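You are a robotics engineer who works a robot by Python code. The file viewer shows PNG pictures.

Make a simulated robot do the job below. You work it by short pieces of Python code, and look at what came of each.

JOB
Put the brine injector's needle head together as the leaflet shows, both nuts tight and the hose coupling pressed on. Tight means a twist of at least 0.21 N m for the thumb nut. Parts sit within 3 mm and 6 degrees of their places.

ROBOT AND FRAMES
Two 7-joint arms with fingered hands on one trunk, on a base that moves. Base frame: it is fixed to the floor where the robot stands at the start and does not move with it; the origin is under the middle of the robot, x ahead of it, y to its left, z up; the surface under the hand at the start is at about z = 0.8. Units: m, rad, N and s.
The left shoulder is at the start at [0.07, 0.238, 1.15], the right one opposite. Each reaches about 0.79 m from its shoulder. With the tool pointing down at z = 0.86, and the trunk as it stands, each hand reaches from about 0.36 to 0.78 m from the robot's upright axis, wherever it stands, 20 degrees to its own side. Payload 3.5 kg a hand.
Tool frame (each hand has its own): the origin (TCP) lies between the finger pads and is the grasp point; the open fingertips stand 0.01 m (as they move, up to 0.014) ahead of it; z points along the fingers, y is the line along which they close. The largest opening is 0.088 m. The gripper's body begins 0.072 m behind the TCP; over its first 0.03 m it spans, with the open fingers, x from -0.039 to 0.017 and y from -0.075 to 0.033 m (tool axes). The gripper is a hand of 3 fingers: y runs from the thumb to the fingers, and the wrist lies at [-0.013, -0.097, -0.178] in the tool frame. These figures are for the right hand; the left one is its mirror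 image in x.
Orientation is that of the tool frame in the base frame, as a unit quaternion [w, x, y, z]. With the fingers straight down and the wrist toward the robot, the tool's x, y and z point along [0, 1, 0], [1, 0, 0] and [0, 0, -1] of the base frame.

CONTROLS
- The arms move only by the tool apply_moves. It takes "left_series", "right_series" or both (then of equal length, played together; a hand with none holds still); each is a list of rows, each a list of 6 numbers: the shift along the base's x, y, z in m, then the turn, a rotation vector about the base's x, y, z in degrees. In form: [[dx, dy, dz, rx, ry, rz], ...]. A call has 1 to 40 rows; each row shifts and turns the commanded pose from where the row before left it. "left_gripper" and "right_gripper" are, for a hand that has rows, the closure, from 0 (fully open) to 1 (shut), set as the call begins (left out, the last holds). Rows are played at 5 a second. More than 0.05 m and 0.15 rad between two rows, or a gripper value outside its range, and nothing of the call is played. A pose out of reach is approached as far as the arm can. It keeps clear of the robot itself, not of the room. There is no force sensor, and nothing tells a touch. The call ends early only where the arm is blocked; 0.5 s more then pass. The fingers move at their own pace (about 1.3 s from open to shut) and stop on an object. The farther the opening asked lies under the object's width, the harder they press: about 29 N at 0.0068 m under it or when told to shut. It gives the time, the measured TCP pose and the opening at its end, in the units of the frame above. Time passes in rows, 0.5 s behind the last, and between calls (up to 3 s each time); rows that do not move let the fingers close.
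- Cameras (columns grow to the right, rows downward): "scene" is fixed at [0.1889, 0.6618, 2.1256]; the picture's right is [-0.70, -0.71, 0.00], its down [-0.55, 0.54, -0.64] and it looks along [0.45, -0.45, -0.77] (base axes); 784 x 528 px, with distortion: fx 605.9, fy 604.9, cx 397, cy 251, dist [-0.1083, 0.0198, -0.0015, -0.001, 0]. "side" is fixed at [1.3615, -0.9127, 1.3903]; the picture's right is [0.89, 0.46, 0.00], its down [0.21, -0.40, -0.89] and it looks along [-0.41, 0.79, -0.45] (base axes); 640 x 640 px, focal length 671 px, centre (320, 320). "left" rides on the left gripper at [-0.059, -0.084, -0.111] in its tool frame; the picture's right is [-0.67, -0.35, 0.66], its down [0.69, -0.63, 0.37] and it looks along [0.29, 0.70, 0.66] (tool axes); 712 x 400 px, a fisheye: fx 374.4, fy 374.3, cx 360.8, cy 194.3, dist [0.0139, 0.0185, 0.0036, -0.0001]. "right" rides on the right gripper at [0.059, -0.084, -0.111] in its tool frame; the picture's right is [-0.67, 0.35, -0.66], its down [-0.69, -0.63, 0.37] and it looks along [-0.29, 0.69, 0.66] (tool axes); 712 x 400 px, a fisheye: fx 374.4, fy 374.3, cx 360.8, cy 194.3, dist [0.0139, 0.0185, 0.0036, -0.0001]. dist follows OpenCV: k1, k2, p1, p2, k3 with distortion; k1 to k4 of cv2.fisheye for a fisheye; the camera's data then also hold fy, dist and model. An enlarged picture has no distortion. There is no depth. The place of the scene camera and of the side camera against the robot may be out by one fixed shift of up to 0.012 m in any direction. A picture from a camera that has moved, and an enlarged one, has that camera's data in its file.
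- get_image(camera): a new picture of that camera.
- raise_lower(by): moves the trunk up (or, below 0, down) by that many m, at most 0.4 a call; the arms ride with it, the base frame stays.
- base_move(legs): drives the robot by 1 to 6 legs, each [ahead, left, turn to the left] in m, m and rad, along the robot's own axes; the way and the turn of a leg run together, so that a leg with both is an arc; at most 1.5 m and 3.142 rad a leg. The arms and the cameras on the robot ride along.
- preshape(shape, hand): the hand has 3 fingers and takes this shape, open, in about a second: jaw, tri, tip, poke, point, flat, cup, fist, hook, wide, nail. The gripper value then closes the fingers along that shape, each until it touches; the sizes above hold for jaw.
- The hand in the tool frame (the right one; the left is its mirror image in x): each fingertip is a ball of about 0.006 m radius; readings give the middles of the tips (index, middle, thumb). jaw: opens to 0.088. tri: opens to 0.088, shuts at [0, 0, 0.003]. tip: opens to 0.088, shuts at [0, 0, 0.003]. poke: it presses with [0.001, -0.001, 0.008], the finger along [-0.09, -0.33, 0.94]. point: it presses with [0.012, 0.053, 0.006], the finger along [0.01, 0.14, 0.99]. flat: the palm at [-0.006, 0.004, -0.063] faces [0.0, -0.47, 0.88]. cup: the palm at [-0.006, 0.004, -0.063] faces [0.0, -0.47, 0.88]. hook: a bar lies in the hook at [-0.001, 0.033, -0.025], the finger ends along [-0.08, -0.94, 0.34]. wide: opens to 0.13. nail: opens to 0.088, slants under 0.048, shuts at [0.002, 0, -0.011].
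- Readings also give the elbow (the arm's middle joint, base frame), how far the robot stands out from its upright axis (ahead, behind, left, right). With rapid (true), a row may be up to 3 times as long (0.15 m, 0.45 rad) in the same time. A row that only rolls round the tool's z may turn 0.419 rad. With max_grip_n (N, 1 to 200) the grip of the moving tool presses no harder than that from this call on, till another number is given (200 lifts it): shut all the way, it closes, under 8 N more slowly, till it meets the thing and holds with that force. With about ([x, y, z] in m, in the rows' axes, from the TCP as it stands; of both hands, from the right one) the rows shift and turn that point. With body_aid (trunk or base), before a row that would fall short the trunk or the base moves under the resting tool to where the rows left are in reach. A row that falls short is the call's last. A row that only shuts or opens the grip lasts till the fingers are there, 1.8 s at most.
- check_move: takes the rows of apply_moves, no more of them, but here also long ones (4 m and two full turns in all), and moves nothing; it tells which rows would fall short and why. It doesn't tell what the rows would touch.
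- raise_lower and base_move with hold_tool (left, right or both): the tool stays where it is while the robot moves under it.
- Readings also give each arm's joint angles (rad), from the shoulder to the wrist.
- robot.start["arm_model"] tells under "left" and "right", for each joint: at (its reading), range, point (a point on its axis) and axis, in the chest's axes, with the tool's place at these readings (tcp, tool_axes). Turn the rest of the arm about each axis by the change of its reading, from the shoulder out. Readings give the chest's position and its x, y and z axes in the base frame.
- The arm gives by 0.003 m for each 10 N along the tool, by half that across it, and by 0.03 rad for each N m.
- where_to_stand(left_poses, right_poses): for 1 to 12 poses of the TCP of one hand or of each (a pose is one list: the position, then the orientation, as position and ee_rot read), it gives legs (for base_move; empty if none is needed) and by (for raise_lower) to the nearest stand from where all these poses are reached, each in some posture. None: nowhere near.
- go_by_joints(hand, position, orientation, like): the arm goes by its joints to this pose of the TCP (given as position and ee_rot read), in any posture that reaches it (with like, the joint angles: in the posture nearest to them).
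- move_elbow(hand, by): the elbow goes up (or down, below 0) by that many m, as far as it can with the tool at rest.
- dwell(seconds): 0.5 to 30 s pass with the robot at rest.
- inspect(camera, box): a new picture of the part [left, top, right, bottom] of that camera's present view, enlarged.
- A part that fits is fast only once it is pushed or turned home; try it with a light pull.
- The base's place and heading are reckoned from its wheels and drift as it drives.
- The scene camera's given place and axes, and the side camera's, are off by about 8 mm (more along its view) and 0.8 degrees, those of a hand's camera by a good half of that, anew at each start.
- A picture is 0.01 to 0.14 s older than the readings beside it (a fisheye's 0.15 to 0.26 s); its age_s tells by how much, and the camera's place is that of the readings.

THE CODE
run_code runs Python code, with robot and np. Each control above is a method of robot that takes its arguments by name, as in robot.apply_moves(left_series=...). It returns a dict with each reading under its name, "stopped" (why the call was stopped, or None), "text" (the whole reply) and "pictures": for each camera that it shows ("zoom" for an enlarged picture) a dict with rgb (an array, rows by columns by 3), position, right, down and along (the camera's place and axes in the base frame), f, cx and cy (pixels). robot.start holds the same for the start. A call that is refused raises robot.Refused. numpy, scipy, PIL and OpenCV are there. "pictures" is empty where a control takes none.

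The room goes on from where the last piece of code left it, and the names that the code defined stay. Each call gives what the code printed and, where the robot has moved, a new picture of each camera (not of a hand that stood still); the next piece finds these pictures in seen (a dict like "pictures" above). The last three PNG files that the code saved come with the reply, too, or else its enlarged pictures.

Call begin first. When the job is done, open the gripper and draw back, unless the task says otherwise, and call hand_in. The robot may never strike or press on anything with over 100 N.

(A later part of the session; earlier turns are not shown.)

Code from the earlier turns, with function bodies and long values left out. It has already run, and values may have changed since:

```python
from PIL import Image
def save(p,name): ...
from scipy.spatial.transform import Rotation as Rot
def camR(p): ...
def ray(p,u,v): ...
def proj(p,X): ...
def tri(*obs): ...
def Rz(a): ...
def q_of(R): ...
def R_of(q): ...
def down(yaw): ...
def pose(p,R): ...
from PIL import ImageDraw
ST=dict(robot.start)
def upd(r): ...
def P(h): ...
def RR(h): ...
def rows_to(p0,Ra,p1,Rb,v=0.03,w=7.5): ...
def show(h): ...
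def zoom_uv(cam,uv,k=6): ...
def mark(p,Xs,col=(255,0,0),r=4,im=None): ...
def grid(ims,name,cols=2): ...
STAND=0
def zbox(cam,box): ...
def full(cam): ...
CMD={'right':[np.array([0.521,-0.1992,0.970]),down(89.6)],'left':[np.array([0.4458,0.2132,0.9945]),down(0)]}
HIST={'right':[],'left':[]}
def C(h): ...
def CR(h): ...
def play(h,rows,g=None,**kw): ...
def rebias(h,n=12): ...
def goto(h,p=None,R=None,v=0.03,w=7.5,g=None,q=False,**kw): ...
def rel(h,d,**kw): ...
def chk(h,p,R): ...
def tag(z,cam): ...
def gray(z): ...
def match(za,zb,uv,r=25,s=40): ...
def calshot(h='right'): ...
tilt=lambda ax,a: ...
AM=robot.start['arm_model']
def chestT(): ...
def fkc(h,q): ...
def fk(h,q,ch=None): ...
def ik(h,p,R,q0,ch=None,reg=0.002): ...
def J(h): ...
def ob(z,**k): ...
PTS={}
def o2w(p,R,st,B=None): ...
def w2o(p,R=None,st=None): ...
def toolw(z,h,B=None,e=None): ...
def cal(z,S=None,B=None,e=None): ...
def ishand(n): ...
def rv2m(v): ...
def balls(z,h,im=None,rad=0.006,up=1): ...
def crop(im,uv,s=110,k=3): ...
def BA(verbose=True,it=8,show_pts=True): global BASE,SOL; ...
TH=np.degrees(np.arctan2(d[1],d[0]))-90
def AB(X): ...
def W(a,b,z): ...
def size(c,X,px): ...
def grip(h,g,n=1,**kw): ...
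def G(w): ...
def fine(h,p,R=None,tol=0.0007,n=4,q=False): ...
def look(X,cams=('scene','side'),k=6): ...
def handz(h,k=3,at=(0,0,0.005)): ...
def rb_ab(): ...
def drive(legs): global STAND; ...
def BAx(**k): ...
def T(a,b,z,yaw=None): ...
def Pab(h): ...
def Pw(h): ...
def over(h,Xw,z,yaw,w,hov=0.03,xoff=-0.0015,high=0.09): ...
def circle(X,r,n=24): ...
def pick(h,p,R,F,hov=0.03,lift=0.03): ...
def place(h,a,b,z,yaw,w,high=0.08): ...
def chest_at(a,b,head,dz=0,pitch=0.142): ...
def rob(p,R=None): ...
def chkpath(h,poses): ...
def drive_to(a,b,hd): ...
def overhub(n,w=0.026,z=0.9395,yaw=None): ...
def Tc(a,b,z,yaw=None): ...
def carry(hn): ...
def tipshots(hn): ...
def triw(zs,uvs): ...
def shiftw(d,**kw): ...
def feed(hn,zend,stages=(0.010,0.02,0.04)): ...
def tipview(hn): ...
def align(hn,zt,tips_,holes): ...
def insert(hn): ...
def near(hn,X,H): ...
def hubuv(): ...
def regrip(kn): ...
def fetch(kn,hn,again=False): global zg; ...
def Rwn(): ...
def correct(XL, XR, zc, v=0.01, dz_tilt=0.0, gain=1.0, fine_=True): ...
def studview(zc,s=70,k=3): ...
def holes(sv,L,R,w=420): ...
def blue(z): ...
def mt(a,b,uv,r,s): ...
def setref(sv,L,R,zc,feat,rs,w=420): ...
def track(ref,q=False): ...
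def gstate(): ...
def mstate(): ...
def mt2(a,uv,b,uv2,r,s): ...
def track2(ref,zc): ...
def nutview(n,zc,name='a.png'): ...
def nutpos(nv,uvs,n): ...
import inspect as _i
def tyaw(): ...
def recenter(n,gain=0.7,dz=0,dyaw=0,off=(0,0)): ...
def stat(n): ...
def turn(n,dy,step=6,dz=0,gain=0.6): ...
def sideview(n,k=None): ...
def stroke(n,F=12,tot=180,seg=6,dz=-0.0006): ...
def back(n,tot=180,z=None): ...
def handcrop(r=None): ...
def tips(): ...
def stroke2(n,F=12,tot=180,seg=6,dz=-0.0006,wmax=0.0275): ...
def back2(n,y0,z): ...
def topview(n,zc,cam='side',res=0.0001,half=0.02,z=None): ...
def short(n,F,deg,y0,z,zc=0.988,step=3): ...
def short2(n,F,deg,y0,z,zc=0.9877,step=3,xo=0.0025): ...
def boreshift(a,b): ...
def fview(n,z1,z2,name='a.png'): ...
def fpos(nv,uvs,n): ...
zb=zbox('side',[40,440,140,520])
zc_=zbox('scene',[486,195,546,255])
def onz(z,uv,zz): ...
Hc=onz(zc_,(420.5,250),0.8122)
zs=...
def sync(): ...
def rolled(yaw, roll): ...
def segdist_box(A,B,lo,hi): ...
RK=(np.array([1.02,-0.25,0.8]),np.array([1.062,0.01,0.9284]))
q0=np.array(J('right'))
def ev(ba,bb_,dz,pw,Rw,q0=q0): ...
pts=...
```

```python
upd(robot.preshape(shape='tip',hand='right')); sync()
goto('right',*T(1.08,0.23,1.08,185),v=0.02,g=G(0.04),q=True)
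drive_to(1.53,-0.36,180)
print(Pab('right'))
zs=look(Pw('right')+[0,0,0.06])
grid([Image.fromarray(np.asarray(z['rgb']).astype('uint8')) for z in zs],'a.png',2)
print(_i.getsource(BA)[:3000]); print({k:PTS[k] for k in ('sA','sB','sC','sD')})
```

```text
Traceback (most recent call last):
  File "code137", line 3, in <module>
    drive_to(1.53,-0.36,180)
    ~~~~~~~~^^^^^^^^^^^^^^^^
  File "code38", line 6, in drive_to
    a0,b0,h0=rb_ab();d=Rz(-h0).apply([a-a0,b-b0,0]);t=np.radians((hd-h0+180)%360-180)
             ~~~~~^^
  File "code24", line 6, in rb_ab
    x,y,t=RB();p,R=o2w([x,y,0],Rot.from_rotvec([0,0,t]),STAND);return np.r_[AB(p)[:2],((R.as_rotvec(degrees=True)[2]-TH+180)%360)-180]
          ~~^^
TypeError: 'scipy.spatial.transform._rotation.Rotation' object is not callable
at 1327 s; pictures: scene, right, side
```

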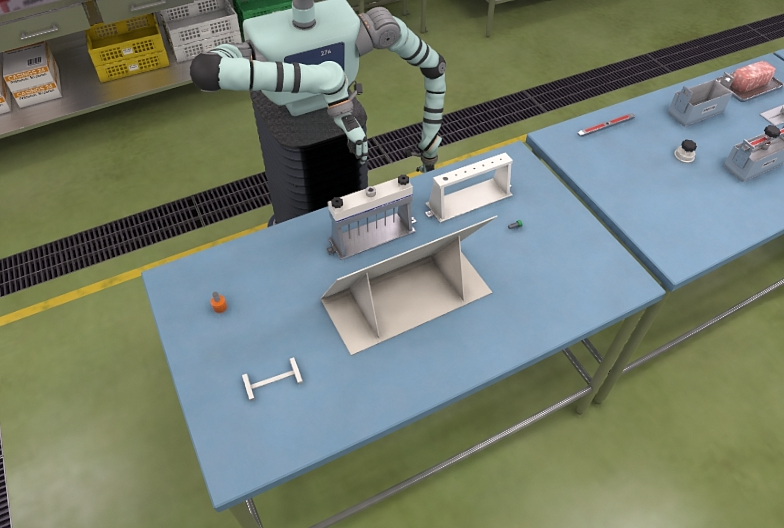

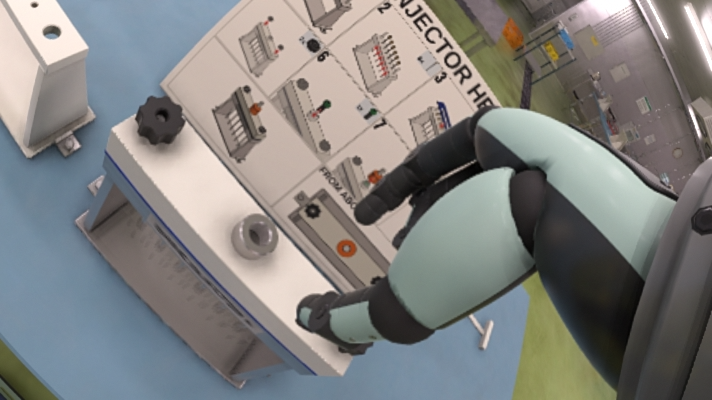

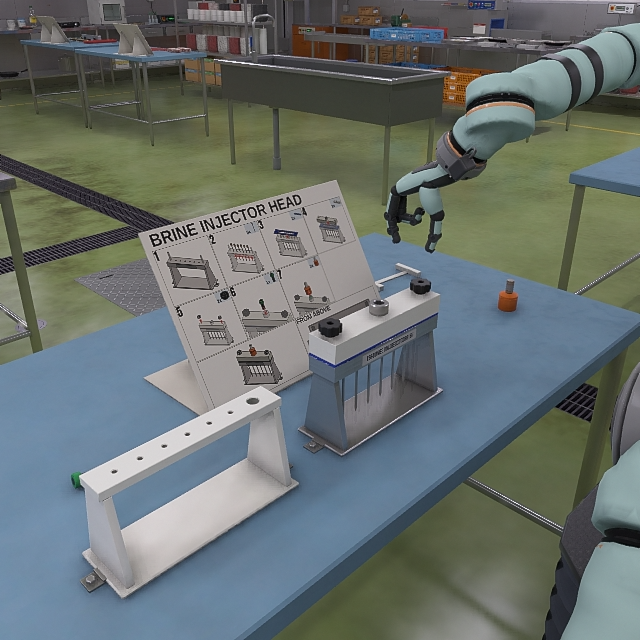

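```python
def RB(): return np.array(ST['robot x, y, heading'],float)
print(rb_ab())
import types,dis
gl=globals(); used={}
def names(co):
    s={i.argval for i in dis.get_instructions(co) if i.opname=='LOAD_GLOBAL'}
    for k in co.co_consts:
        if isinstance(k,types.CodeType): s|=names(k)
    return s
for nme,f in list(gl.items()):
    if isinstance(f,types.FunctionType) and f.__globals__ is gl:
        for x in names(f.__code__):
            if x in gl and not isinstance(gl[x],(types.FunctionType,types.ModuleType,type)): used.setdefault(x,[]).append(nme)
for k,v in used.items(): print(k,type(gl[k]).__name__,v[:8])
```

```text
[   1.5792    0.1879 -179.9994]
R0 Rotation ['down']
ST dict ['P', 'upd', 'RR', 'tips', 'show', 'goto', 'tag', 'chestT']
CMD dict ['play', 'C', 'CR', 'rebias', 'sync']
HIST dict ['play', 'rebias', 'sync']
robot Robot ['play', 'chk', 'zoom_uv', 'zbox', 'full', 'calshot', 'drive', 'chkpath']
DIM dict ['zoom_uv']
STAND int ['tag', 'w2o', 'rb_ab', 'drive', 'Pab', 'Pw', 'shiftw', 'Rwn']
S0 dict ['calshot', 'look', 'handz', 'tipshots']
CAL list ['calshot']
AM dict ['fkc', 'ik']
OBS list ['ob', 'BA', 'BAx']
BC dict ['o2w', 'w2o', 'BA', 'drive']
BASE dict ['o2w', 'w2o', 'BA', 'drive', 'BAx', 'shiftw', 'recenter']
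MNT dict ['cal', 'BA']
SOL dict ['cal', 'BA']
PRI dict ['BA']
LEVEL list ['BA']
PTS dict ['BA', 'overhub', 'carry', 'tipshots', 'fetch', 'tipview', 'align', 'insert']
TH float64 ['T', 'AB', 'W', 'rb_ab', 'over', 'chest_at', 'overhub', 'insert']
MB list ['mstate']
uvm list ['mstate']
za dict ['mstate']
YW int ['overhub', 'Tc', 'insert', 'regrip']
zg float64 ['fetch', 'insert']
zb dict ['gstate']
RK tuple ['ev']
at 1327 s; pictures: none, as the robot has not moved
```

```python
drive_to(1.53,-0.36,180)
print(Pab('right'))
zs=look(Pw('right')+[0,0,0.06])
grid([Image.fromarray(np.asarray(z['rgb']).astype('uint8')) for z in zs],'a.png',2)
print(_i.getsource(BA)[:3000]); print({k:PTS[k] for k in ('sA','sB','sC','sD')})
```

```text
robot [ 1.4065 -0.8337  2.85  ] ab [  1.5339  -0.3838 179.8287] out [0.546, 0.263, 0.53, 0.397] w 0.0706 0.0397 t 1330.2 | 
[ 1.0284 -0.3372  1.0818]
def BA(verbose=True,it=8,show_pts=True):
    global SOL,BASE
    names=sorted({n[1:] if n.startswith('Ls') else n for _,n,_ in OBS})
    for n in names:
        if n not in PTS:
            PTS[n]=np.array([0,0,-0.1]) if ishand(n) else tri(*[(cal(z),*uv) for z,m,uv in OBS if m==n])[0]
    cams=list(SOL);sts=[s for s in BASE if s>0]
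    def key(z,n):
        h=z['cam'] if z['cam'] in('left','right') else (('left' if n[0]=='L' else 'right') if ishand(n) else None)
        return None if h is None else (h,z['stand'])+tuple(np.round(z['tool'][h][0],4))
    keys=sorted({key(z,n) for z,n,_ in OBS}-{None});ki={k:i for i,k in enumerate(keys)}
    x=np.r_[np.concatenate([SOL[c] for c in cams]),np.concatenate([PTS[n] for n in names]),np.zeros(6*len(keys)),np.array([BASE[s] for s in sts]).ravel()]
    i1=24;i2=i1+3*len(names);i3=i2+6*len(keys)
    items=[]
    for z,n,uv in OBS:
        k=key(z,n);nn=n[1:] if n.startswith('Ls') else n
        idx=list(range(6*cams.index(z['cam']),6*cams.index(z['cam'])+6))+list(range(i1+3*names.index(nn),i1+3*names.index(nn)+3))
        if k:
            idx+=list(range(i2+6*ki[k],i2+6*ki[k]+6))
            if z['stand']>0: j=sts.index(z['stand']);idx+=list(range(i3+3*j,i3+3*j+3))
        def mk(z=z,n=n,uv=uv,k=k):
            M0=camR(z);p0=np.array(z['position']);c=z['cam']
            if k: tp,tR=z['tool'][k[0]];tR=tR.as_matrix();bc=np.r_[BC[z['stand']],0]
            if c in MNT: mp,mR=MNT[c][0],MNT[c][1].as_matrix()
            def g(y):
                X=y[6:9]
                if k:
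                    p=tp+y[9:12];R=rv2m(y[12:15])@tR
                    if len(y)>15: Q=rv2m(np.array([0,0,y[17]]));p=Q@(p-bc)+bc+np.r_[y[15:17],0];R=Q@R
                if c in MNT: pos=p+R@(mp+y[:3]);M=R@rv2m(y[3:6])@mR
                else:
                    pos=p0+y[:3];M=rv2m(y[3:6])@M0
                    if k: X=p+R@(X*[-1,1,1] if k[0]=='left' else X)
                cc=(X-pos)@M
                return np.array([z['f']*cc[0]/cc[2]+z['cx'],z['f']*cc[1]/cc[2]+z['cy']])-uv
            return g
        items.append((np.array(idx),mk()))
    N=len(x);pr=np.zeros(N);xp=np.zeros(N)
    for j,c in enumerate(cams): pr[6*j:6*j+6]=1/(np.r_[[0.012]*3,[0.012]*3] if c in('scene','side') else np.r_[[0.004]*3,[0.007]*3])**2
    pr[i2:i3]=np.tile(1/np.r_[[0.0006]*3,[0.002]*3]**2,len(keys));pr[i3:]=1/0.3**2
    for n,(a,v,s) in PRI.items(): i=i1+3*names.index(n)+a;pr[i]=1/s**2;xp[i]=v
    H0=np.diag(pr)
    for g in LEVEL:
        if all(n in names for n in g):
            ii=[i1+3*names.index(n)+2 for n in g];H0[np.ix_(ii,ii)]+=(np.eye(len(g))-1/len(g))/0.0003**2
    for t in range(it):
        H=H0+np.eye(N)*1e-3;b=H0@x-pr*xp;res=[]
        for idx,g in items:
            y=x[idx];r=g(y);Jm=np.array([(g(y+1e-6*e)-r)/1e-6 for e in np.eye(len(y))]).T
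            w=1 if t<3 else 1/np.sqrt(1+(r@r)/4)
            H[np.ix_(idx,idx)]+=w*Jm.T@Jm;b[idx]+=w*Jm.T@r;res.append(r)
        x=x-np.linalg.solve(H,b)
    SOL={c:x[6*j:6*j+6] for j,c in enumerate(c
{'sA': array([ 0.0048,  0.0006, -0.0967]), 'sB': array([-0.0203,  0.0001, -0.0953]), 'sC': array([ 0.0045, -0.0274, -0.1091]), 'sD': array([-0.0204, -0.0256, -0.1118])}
at 1330 s; pictures: scene, right, left, side, a.png
```

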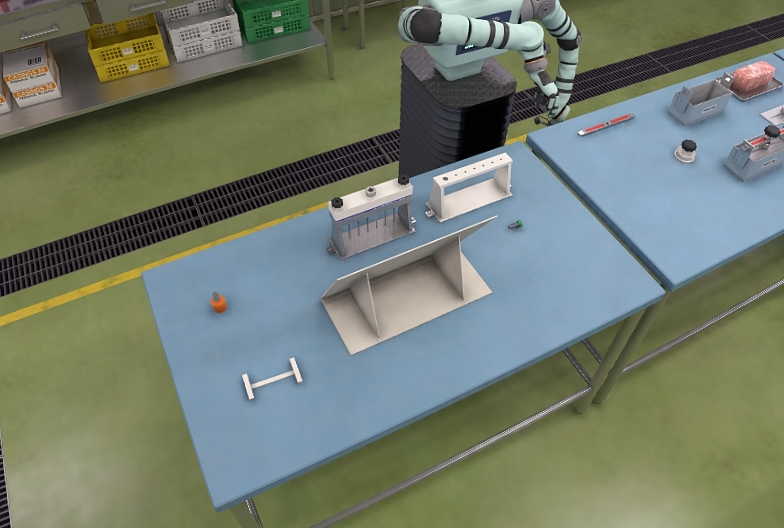

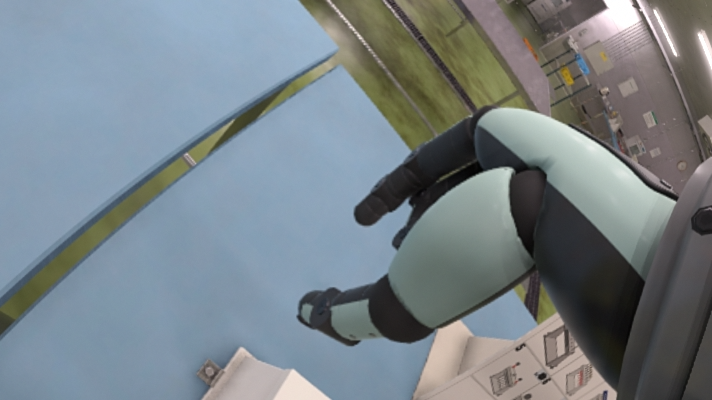

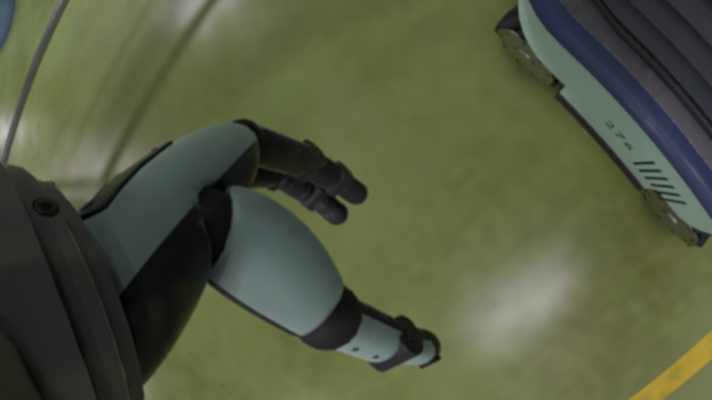

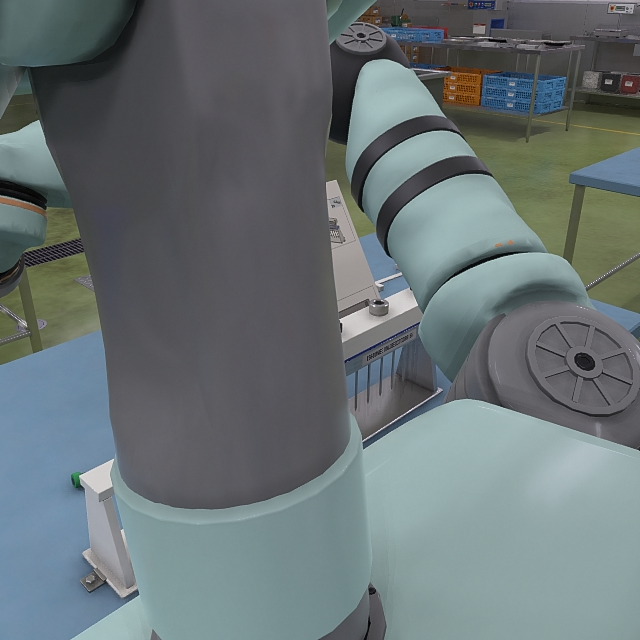

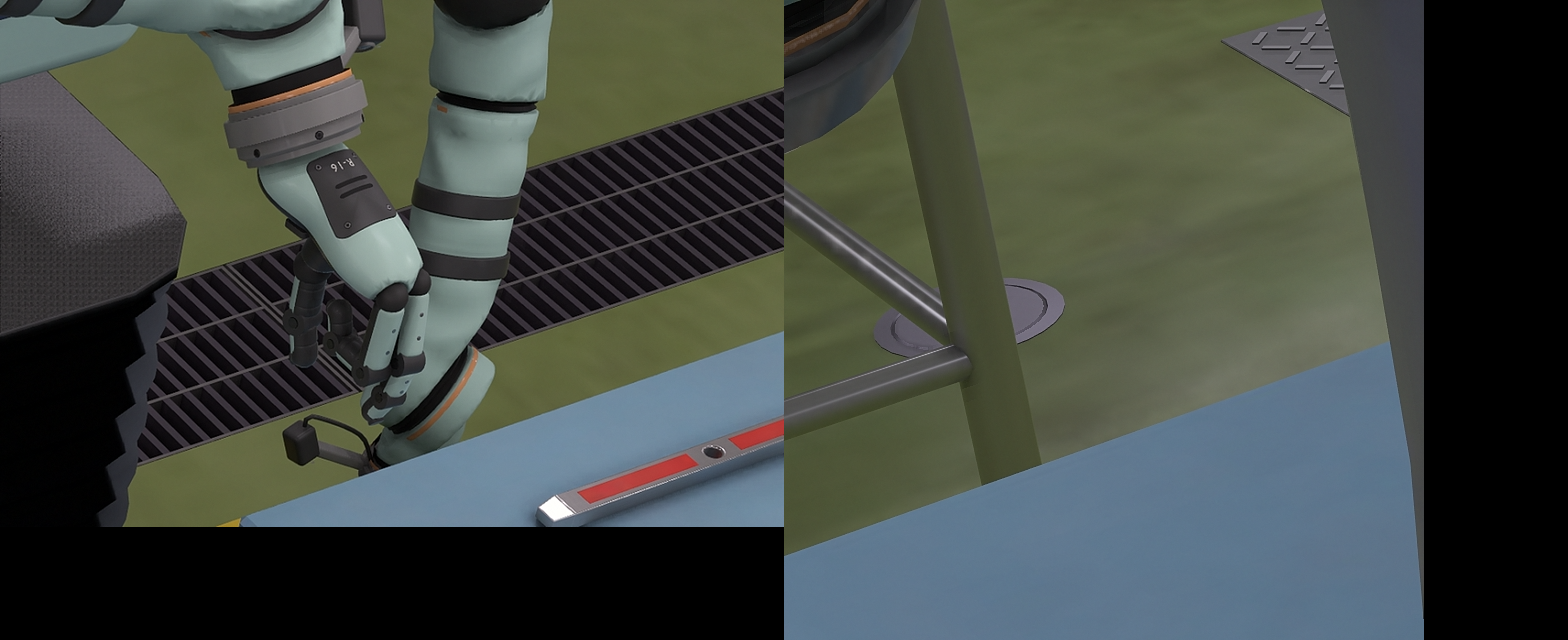

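```python
def predscrews(z):
    return {n:np.round(proj(cal(z),Pw('right')+Rwn().apply(PTS[n])),1) for n in ('sA','sB','sC','sD')}
print(predscrews(zs[0]))
ob(zs[0],sA=(386,212),sB=(347,226),sC=(354,157),sD=(320,167))
zprev=zs[0]
PHI=30
def FP(Xw,dz=0,yaw=174.2,roll=PHI):
    Rw=rolled(yaw,roll); return w2o(np.array(Xw)+[0,0,dz]-Rw.apply([0,0,0.003]),Rw)
print(chkpath('right',[FP(Hc,0.2),FP(Hc,0.12),FP(Hc,0)]))
goto('right',*FP(Hc,0.22),v=0.02,w=5,q=True); goto('right',*FP(Hc,0.12),v=0.015)
zs=look(Pw('right')+[0,0,0.05],('scene',)); print(predscrews(zs[0]),J('right'),AB(o2w(np.array(ST['right_elbow']),None,STAND)[0]))
save(zs[0],'a.png')
```

```text
{'sA': array([410.7, 198.5]), 'sB': array([369.2, 216.3]), 'sC': array([376.3, 146.6]), 'sD': array([340. , 158.8])}
every row is in reach
right fingertips at the last pose, as now bent (base frame): [[0.812, -0.453, 0.813], [0.834, -0.478, 0.854], [0.86, -0.473, 0.812]]
right at [ 0.8343 -0.4637  0.9342] err mm [-1.   1.  -0.6] deg [-0.19 -0.14 -0.01] w 0.0397
{'sA': array([501.5, 190.5]), 'sB': array([463.2, 183.1]), 'sC': array([486.4, 131.2]), 'sD': array([456.4, 119.6])} [ 1.906  0.609 -2.016  1.264 -2.339  1.381 -2.37 ] [ 1.1653 -0.1112  1.2282]
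at 1335 s; pictures: scene, right, side, a.png
```

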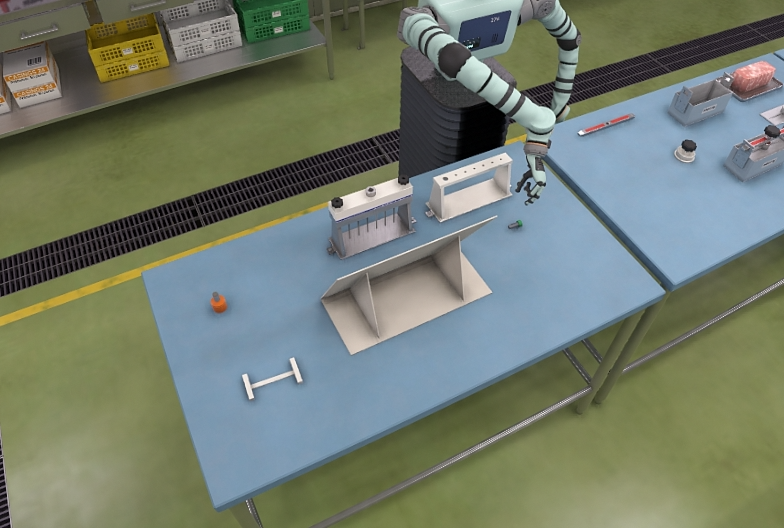

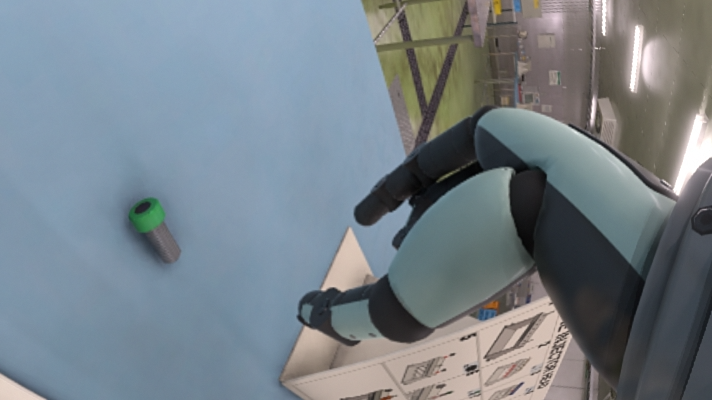

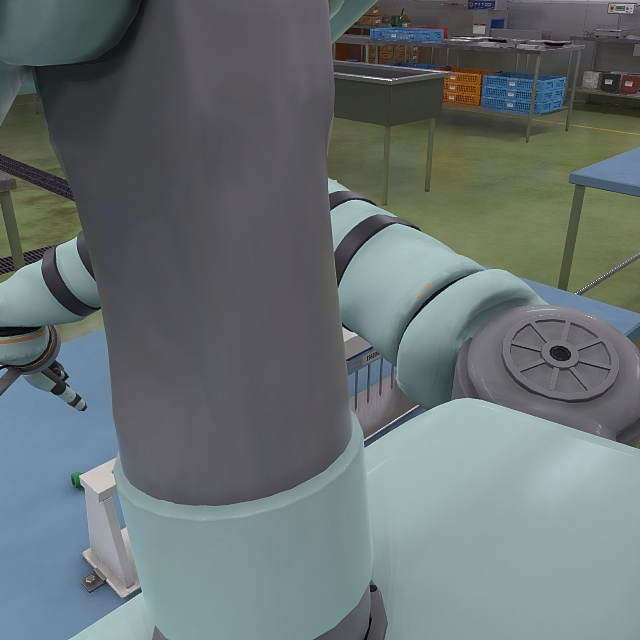

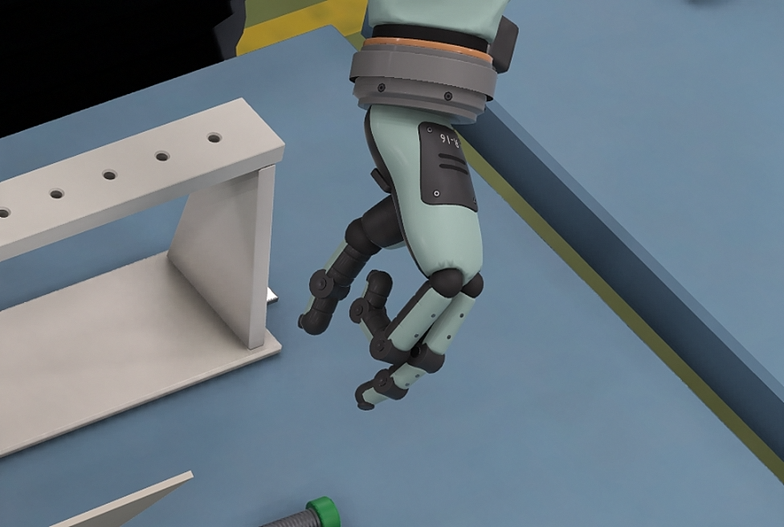

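```python
ob(zs[0],sB=(436.5,193.5),sD=(429.5,130))
zh=tag(zbox('right',[115,185,205,275]),'right'); save(zh,'a.png')
BAx(verbose=False); print(rb_ab(),Pab('right'),predscrews(zs[0]),predscrews.__name__)
Hc=onz(zc_,(420.5,250),0.8122); Tp=onz(zc_,(331,283),0.8087); Ht=onz(zb,(213,328),0.8126)
print(AB(Hc),AB(Tp),AB(Ht)); print([np.round(proj(cal(zh),X),1) for X in (Hc,Tp,Ht)])
```

```text
rms px 0.5965358601120804 pose rms [0.3675 0.3709 0.4124 0.812  0.6065 1.0064]
  out scene 0 lR [478.  93.] [-0.2114 -2.5609]
  out right 7 n2 [460. 492.] [1.0861 2.3953]
  out side 15 sA [321. 261.] [ 1.1468 -3.4667]
  out right 20 tL [450. 330.] [-1.9465 -1.7344]
  out scene 22 sA [386. 212.] [ 2.593  -2.9961]
  out scene 22 sD [320. 167.] [-2.2102  1.5596]
BASE 6 [-31.7876 -28.1555 -11.8911] sd [2.  1.3 2.9]
BASE 7 [-32.5119 -23.6696 -11.7595] sd [1.7 1.6 2.8]
BASE 11 [-76.8576  -3.7219 -27.3904] sd [1.1 1.4 1.7]
BASE 15 [-36.4879 -29.2675   5.7828] sd [1.4 1.6 2.4]
BASE 19 [-54.0258  -5.1555 -23.8073] sd [1.3 1.6 2.5]
BASE 20 [-50.7158  -8.9573 -22.176 ] sd [1.1 1.6 1.9]
BASE 21 [-51.2154  -3.9612 -21.1222] sd [1.5 1.8 3. ]
BASE 22 [-61.8396   9.8956 -30.8738] sd [2.  3.  5.3]
[  1.5318  -0.3746 179.2741] [ 0.8798 -0.1765  0.9342] {'sA': array([474.7, 201.9]), 'sB': array([436. , 194.2]), 'sC': array([460.3, 142.3]), 'sD': array([429.9, 130.5])} predscrews
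[ 0.8816 -0.1913  0.8122] [ 0.885  -0.1579  0.8087] [ 0.8812 -0.1963  0.8126]
[array([284.5, 239.1]), array([476.5, 492.6]), array([250.1, 197. ])]
at 1335 s; pictures: a.png
```

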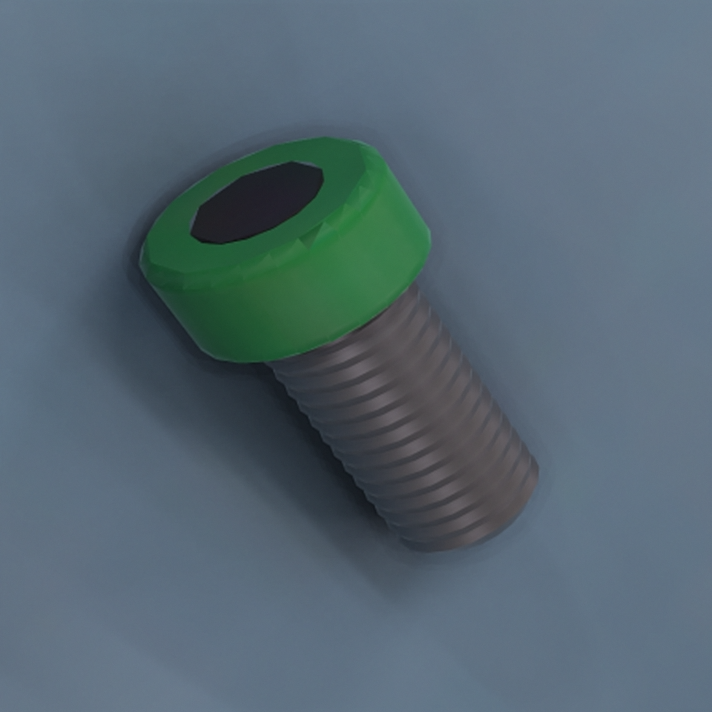

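```python
zh1=zh
goto('right',*FP(Hc,0.07),v=0.012,q=True); goto('right',*FP(Hc,0.035),v=0.008,q=True); fine('right',*FP(Hc,0.035),tol=0.001)
q=np.array(J('right')); _,_,pts=fk('right',q); pts=[AB(o2w(x,None,STAND)[0]) for x in pts] if False else pts
print([np.round(AB(x),3).tolist() for x in pts[3:]])
z1=look(Pw('right')+[0.05,-0.03,0.08],('scene',),k=4)[0]; z2=tag(zbox('side',[0,340,200,540]),'side')
zh2=tag(zoom_uv('right',proj(cal(tag(robot.get_image(camera='right')['pictures']['right'],'right')),0.5*(Hc+Tp)),3),'right') if False else handz('right',3,at=Rwn().inv().apply(0.6*Hc+0.4*Tp-Pw('right')))
print([np.round(proj(cal(zh2),X),1) for X in (Hc,Tp,Ht)])
grid([Image.fromarray(np.asarray(z['rgb']).astype('uint8')) for z in (z1,z2)],'b.png',2); save(zh2,'a.png')
```

```text
fine right [-1.4 -0.7  1. ] iters 3
[[1.211, -0.124, 1.166], [1.138, -0.169, 1.124], [1.032, -0.288, 1.013], [1.001, -0.264, 0.975]]
[array([365.6, 279.3]), array([420.1, 402. ]), array([355.2, 258.7])]
at 1341 s; pictures: scene, right, side, b.png, a.png
```

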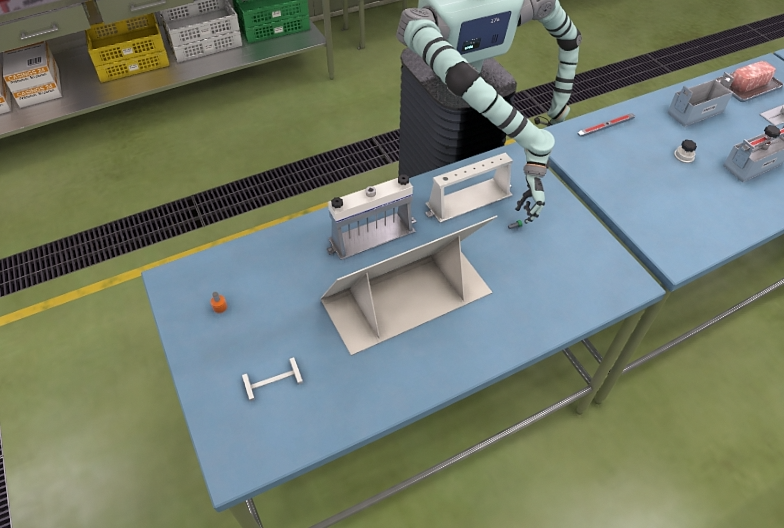

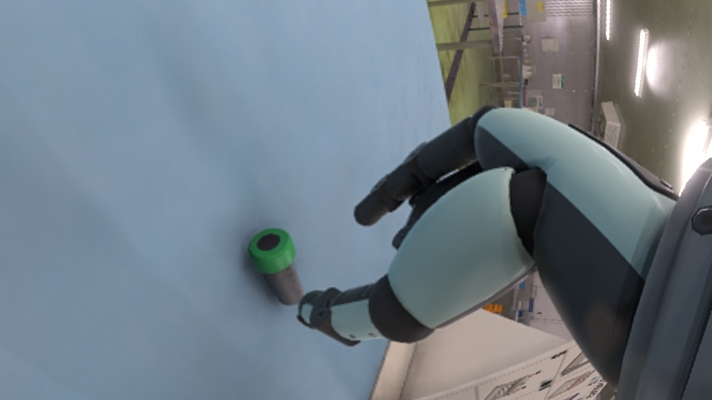

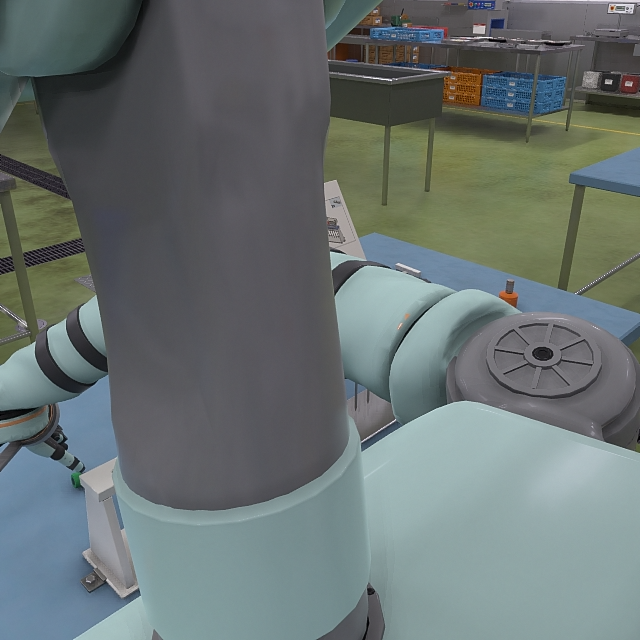

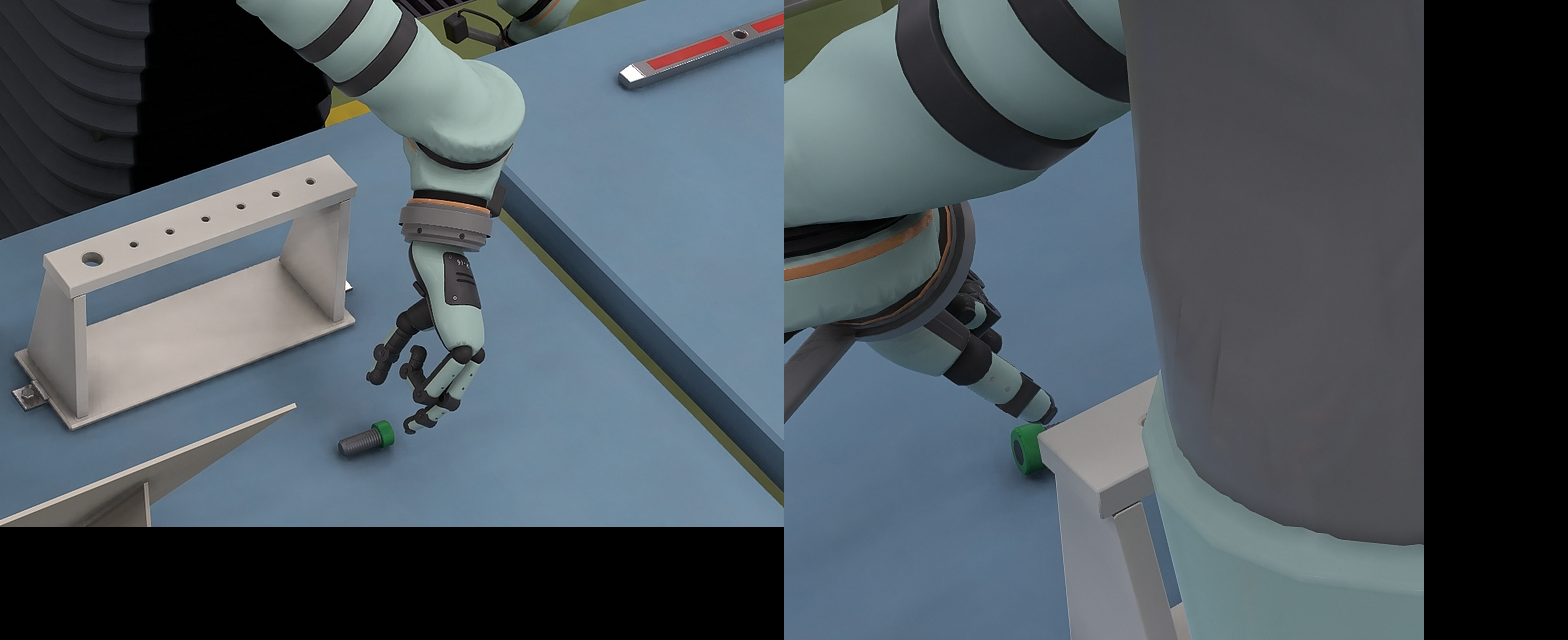

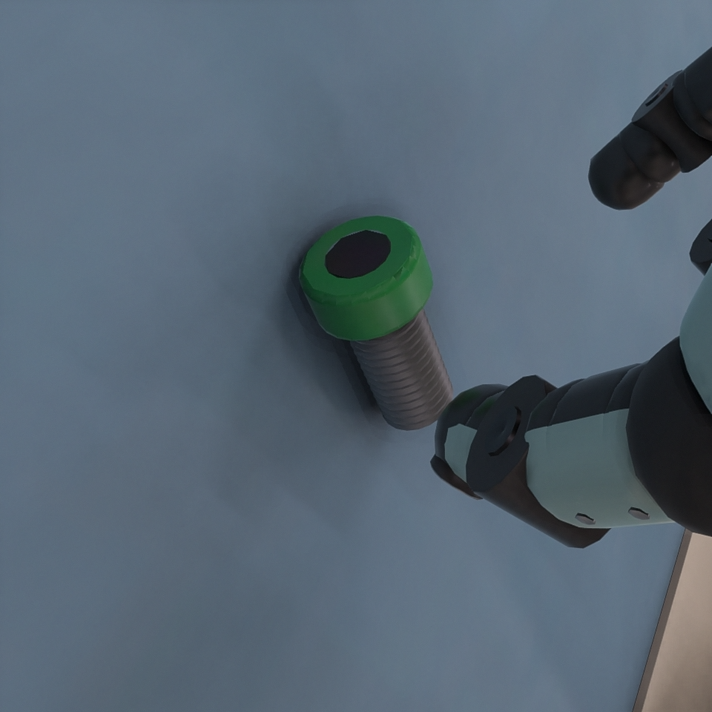

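```python
Xh,e=triw([zh1,zh2],[np.array([257,203.]),np.array([357.5,253.5])]); print('hand only',AB(Xh),e)
Xa,e=triw([zh1,zh2,zb],[np.array([257,203.]),np.array([357.5,253.5]),np.array([213,328.])]); print('with side',AB(Xa),e, 'prev',AB(Ht))
uf=(Tp-Hc)/np.linalg.norm(Tp-Hc)
Hg=0.5*(Xh+Xa)+uf*0.0052; print('grasp',AB(Hg))
```

```text
hand only [ 0.8804 -0.1955  0.8119] [0.0006, 0.0006]
with side [ 0.8806 -0.1958  0.8122] [0.0007, 0.0006, 0.0003] prev [ 0.8812 -0.1963  0.8126]
grasp [ 0.881  -0.1905  0.8115]
at 1341 s; pictures: none, as the robot has not moved
```

```python
Hg[2]=0.8118
pG,RG=FP(Hg)
rel('right',(pG-P('right'))+[0,0,0.008],v=0.006,g=G(0.034),q=True)
rel('right',(pG-P('right'))*0.8,v=0.003,q=True)
fine('right',pG,RG,tol=0.0006,n=6)
print(AB(Pw('right')+Rwn().apply([0,0,0.003])-Hg)*1e3,ST['right_fingertips'])
def tview(X,name='a.png',cams=('scene','side')):
    zs=look(X,cams)+[handz('right',4)]; ims=[]
    for z in zs:
        s={'scene':90,'side':130,'right':260}[z['cam']]; c=cal(z); uv=proj(c,X); z['off']=np.array([int(uv[0])-s,int(uv[1])-s]); z['k']=260/s
        im=Image.fromarray(np.asarray(z['rgb']).astype('uint8')).crop((*z['off'],*(z['off']+2*s))).point(lambda v:int(255*(v/255)**0.7)).resize((520,520),Image.LANCZOS)
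        u,v=(uv-z['off']+0.5)*z['k']-0.5; ImageDraw.Draw(im).ellipse([u-2,v-2,u+2,v+2],fill=(255,0,0)); ims.append(im)
    grid(ims,name,3); return zs
nv=tview(Hg)
```

```text
fine right [0.4 0.5 0.4] iters 3
[0.288  0.567  0.4003] [[0.0, 0.0233, 0.004], [-0.0065, -0.0025, -0.0395], [-0.0004, -0.0241, 0.0017]]
at 1345 s; pictures: scene, right, side, a.png
```

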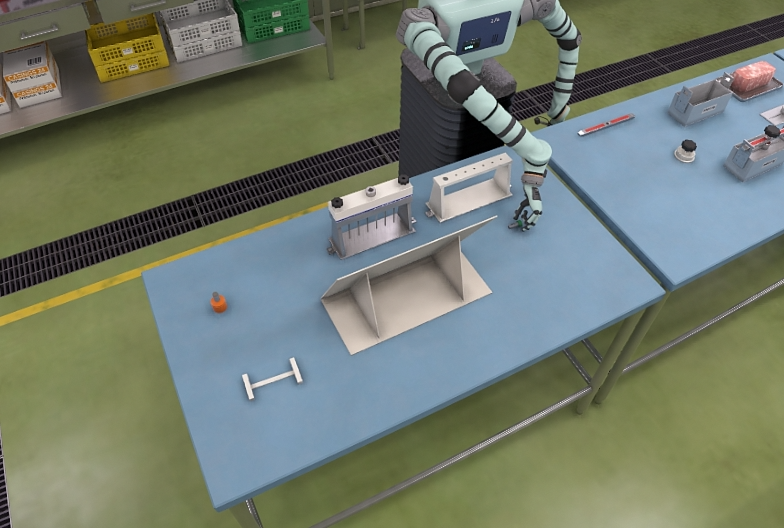

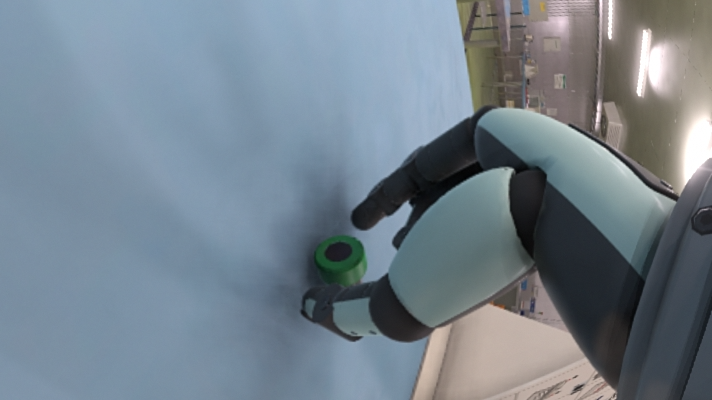

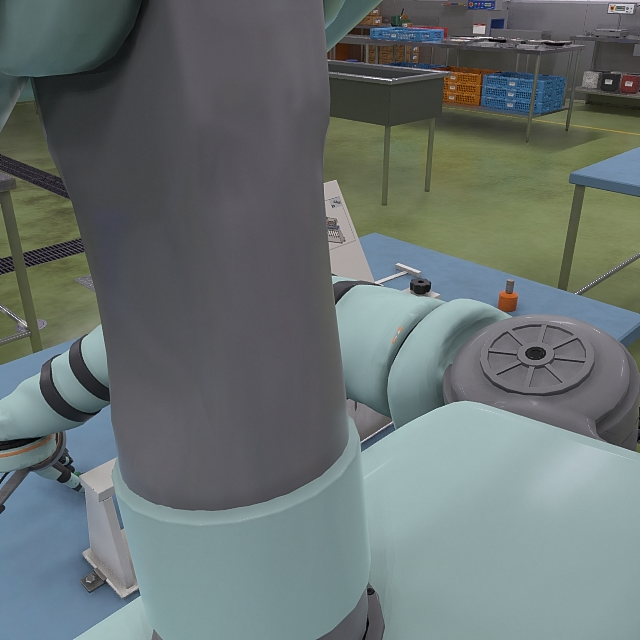

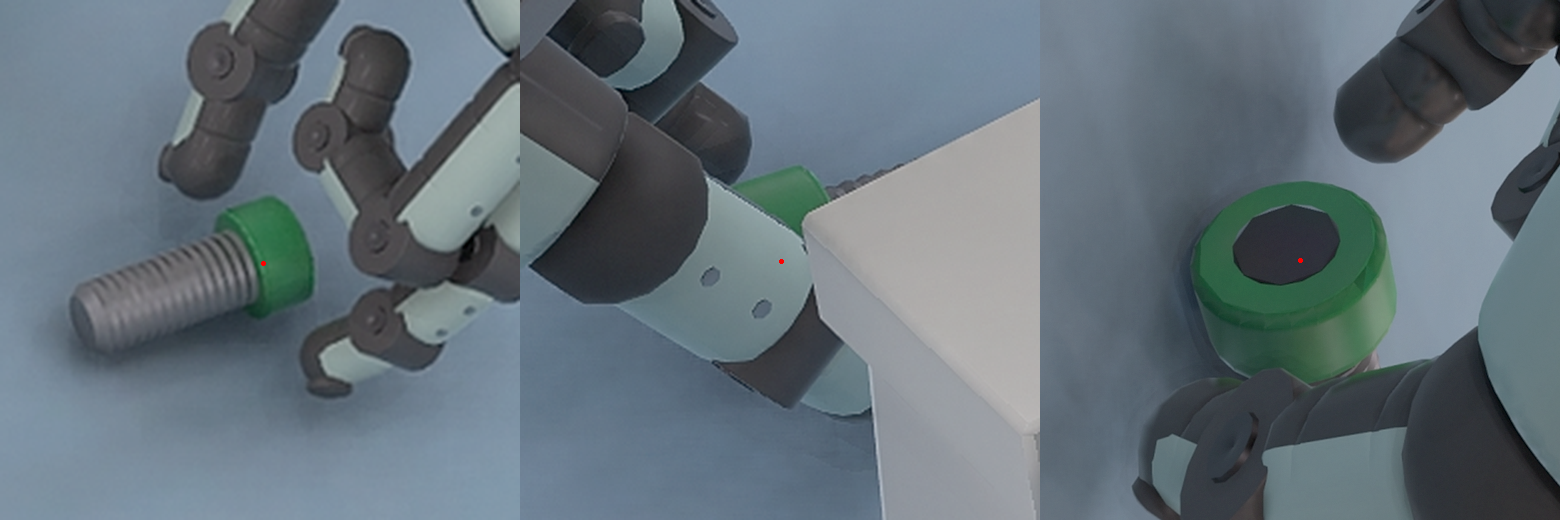

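```python
grip('right',1.0,4,max_grip_n=5)
def hz(): 
    z=handz('right',4); return z
h0=hz()
rel('right',[0,0,0.015],v=0.004,q=True); print(ST['right_width'],ST['right_fingertips']); h1=hz()
upd(robot.dwell(seconds=10)); print(ST['right_width'],ST['right_fingertips']); h2=hz()
grid([Image.fromarray(np.asarray(z['rgb']).astype('uint8')).crop((96,96,616,616)).point(lambda v:int(255*(v/255)**0.7)) for z in (h0,h1,h2)],'b.png',3)
nv=tview(Pw('right')+Rwn().apply([0,0,0.003]))
```

```text
right g 1.0 w 0.0152 [[-0.0002, 0.012, 0.0029], [-0.0067, -0.0034, -0.0447], [-0.0003, -0.016, 0.0021]]
0.0152 [[-0.0002, 0.012, 0.0029], [-0.0067, -0.0027, -0.0466], [-0.0003, -0.016, 0.0021]]
0.0146 [[-0.0002, 0.012, 0.0029], [-0.0071, -0.0017, -0.0475], [0.0011, -0.0159, 0.0031]]
at 1358 s; pictures: scene, right, side, b.png, a.png
```

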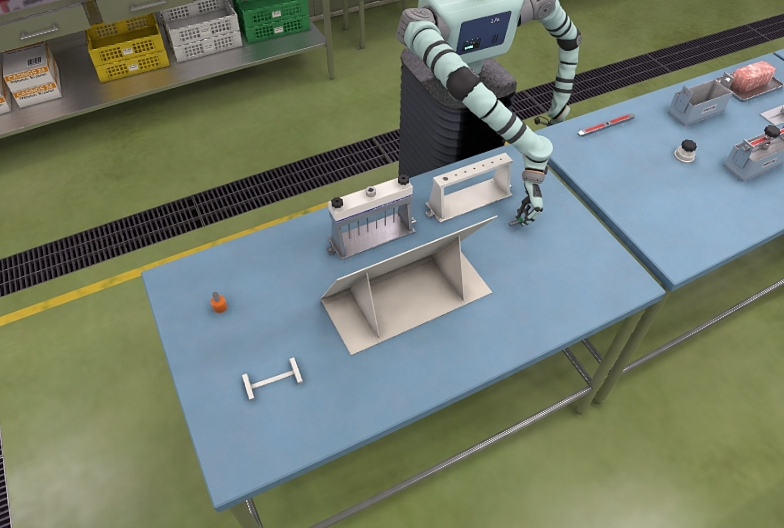

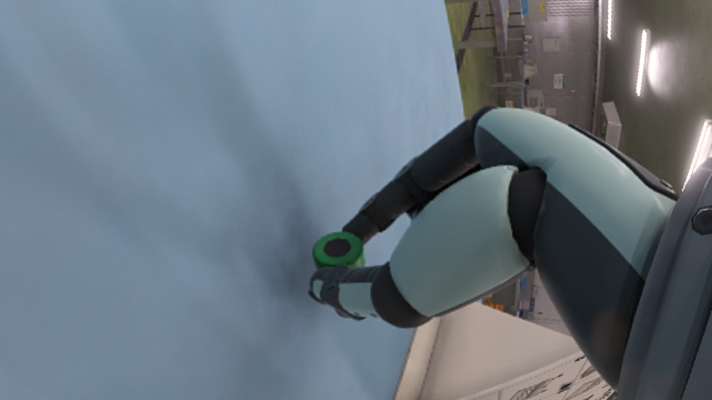

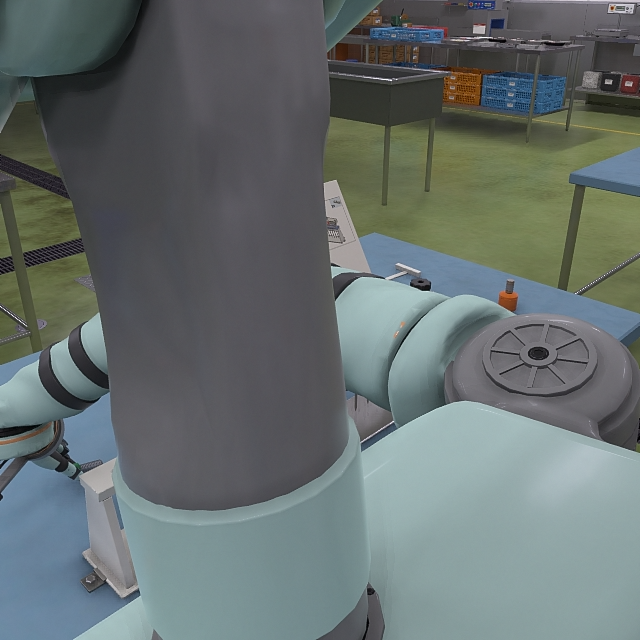

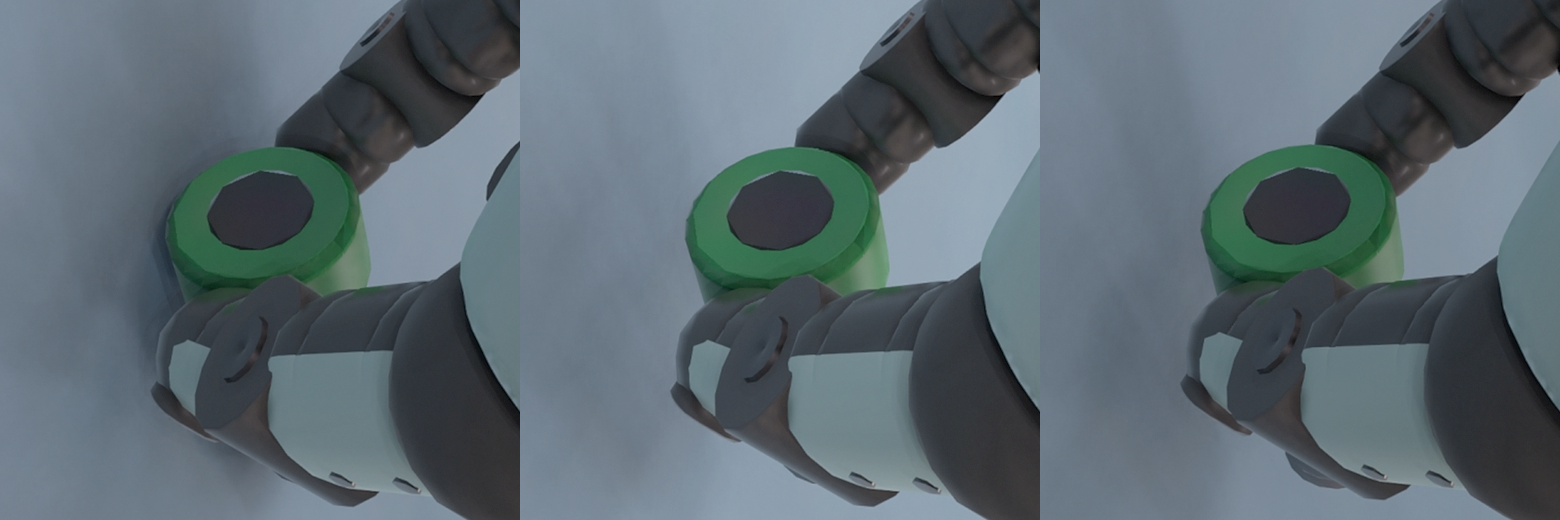

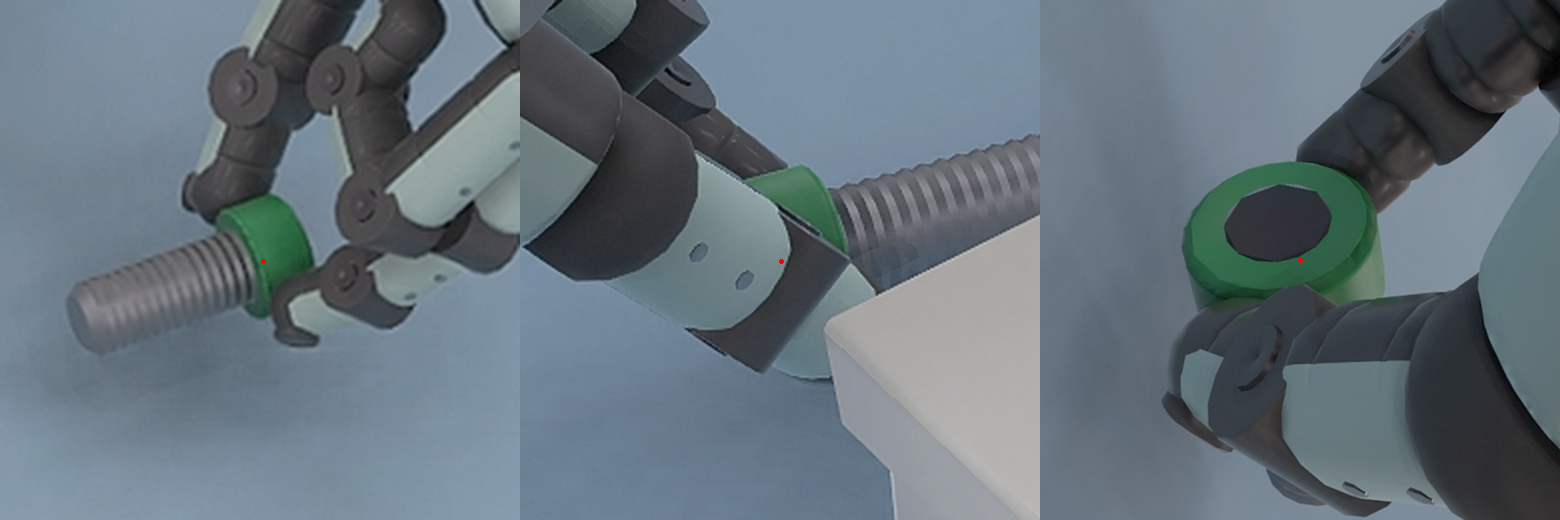

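```python
def tpos(nv,uvs):
    zz=[];uu=[]
    for j,(z,uv) in enumerate(zip(nv,uvs)):
        if uv is not None: zz.append(z);uu.append(z['off']+(np.array(uv)-[520*j,0]+0.5)/z['k']-0.5)
    X,e=triw(zz,uu); return X,e
def intool(X): return np.round(Rwn().inv().apply(X-Pw('right'))*1e3,1)
def panel(z,X,j): return np.round((proj(cal(z),X)-z['off']+0.5)*z['k']-0.5+[520*j,0],0)
ut=Rwn().inv().apply(uf); print('u in tool',np.round(ut,3))
for name,pt in (('centre',[0,0,0]),('top',-5.3*ut),('bottom',5.3*ut),('tip',34*ut),('y+1',[0,1,0]),('n+1',np.cross(ut,[0,1,0]))):
    X=Pw('right')+Rwn().apply(np.array([0,0,0.003])+np.array(pt)*1e-3); print(name,[panel(z,X,j) for j,z in enumerate(nv)])
for i,tp in enumerate(ST['right_fingertips']):
    X=Pw('right')+Rwn().apply(tp); print('tip',i,[panel(z,X,j) for j,z in enumerate(nv)])
```

```text
u in tool [-0.81   0.003  0.586]
centre [array([263., 261.]), array([782., 261.]), array([1301.,  261.])]
top [array([291., 251.]), array([733., 277.]), array([1291.,  226.])]
bottom [array([236., 271.]), array([830., 245.]), array([1310.,  294.])]
tip [array([ 85., 327.]), array([1086.,  161.]), array([1353.,  453.])]
y+1 [array([266., 265.]), array([778., 257.]), array([1304.,  253.])]
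n+1 [array([264., 257.]), array([781., 253.]), array([1309.,  262.])]
tip 0 [array([297., 309.]), array([741., 205.]), array([1345.,  180.])]
tip 1 [array([406.,  34.]), array([534., -18.]), array([1747.,  175.])]
tip 2 [array([223., 198.]), array([831., 344.]), array([1228.,  377.])]
at 1358 s; pictures: none, as the robot has not moved
```

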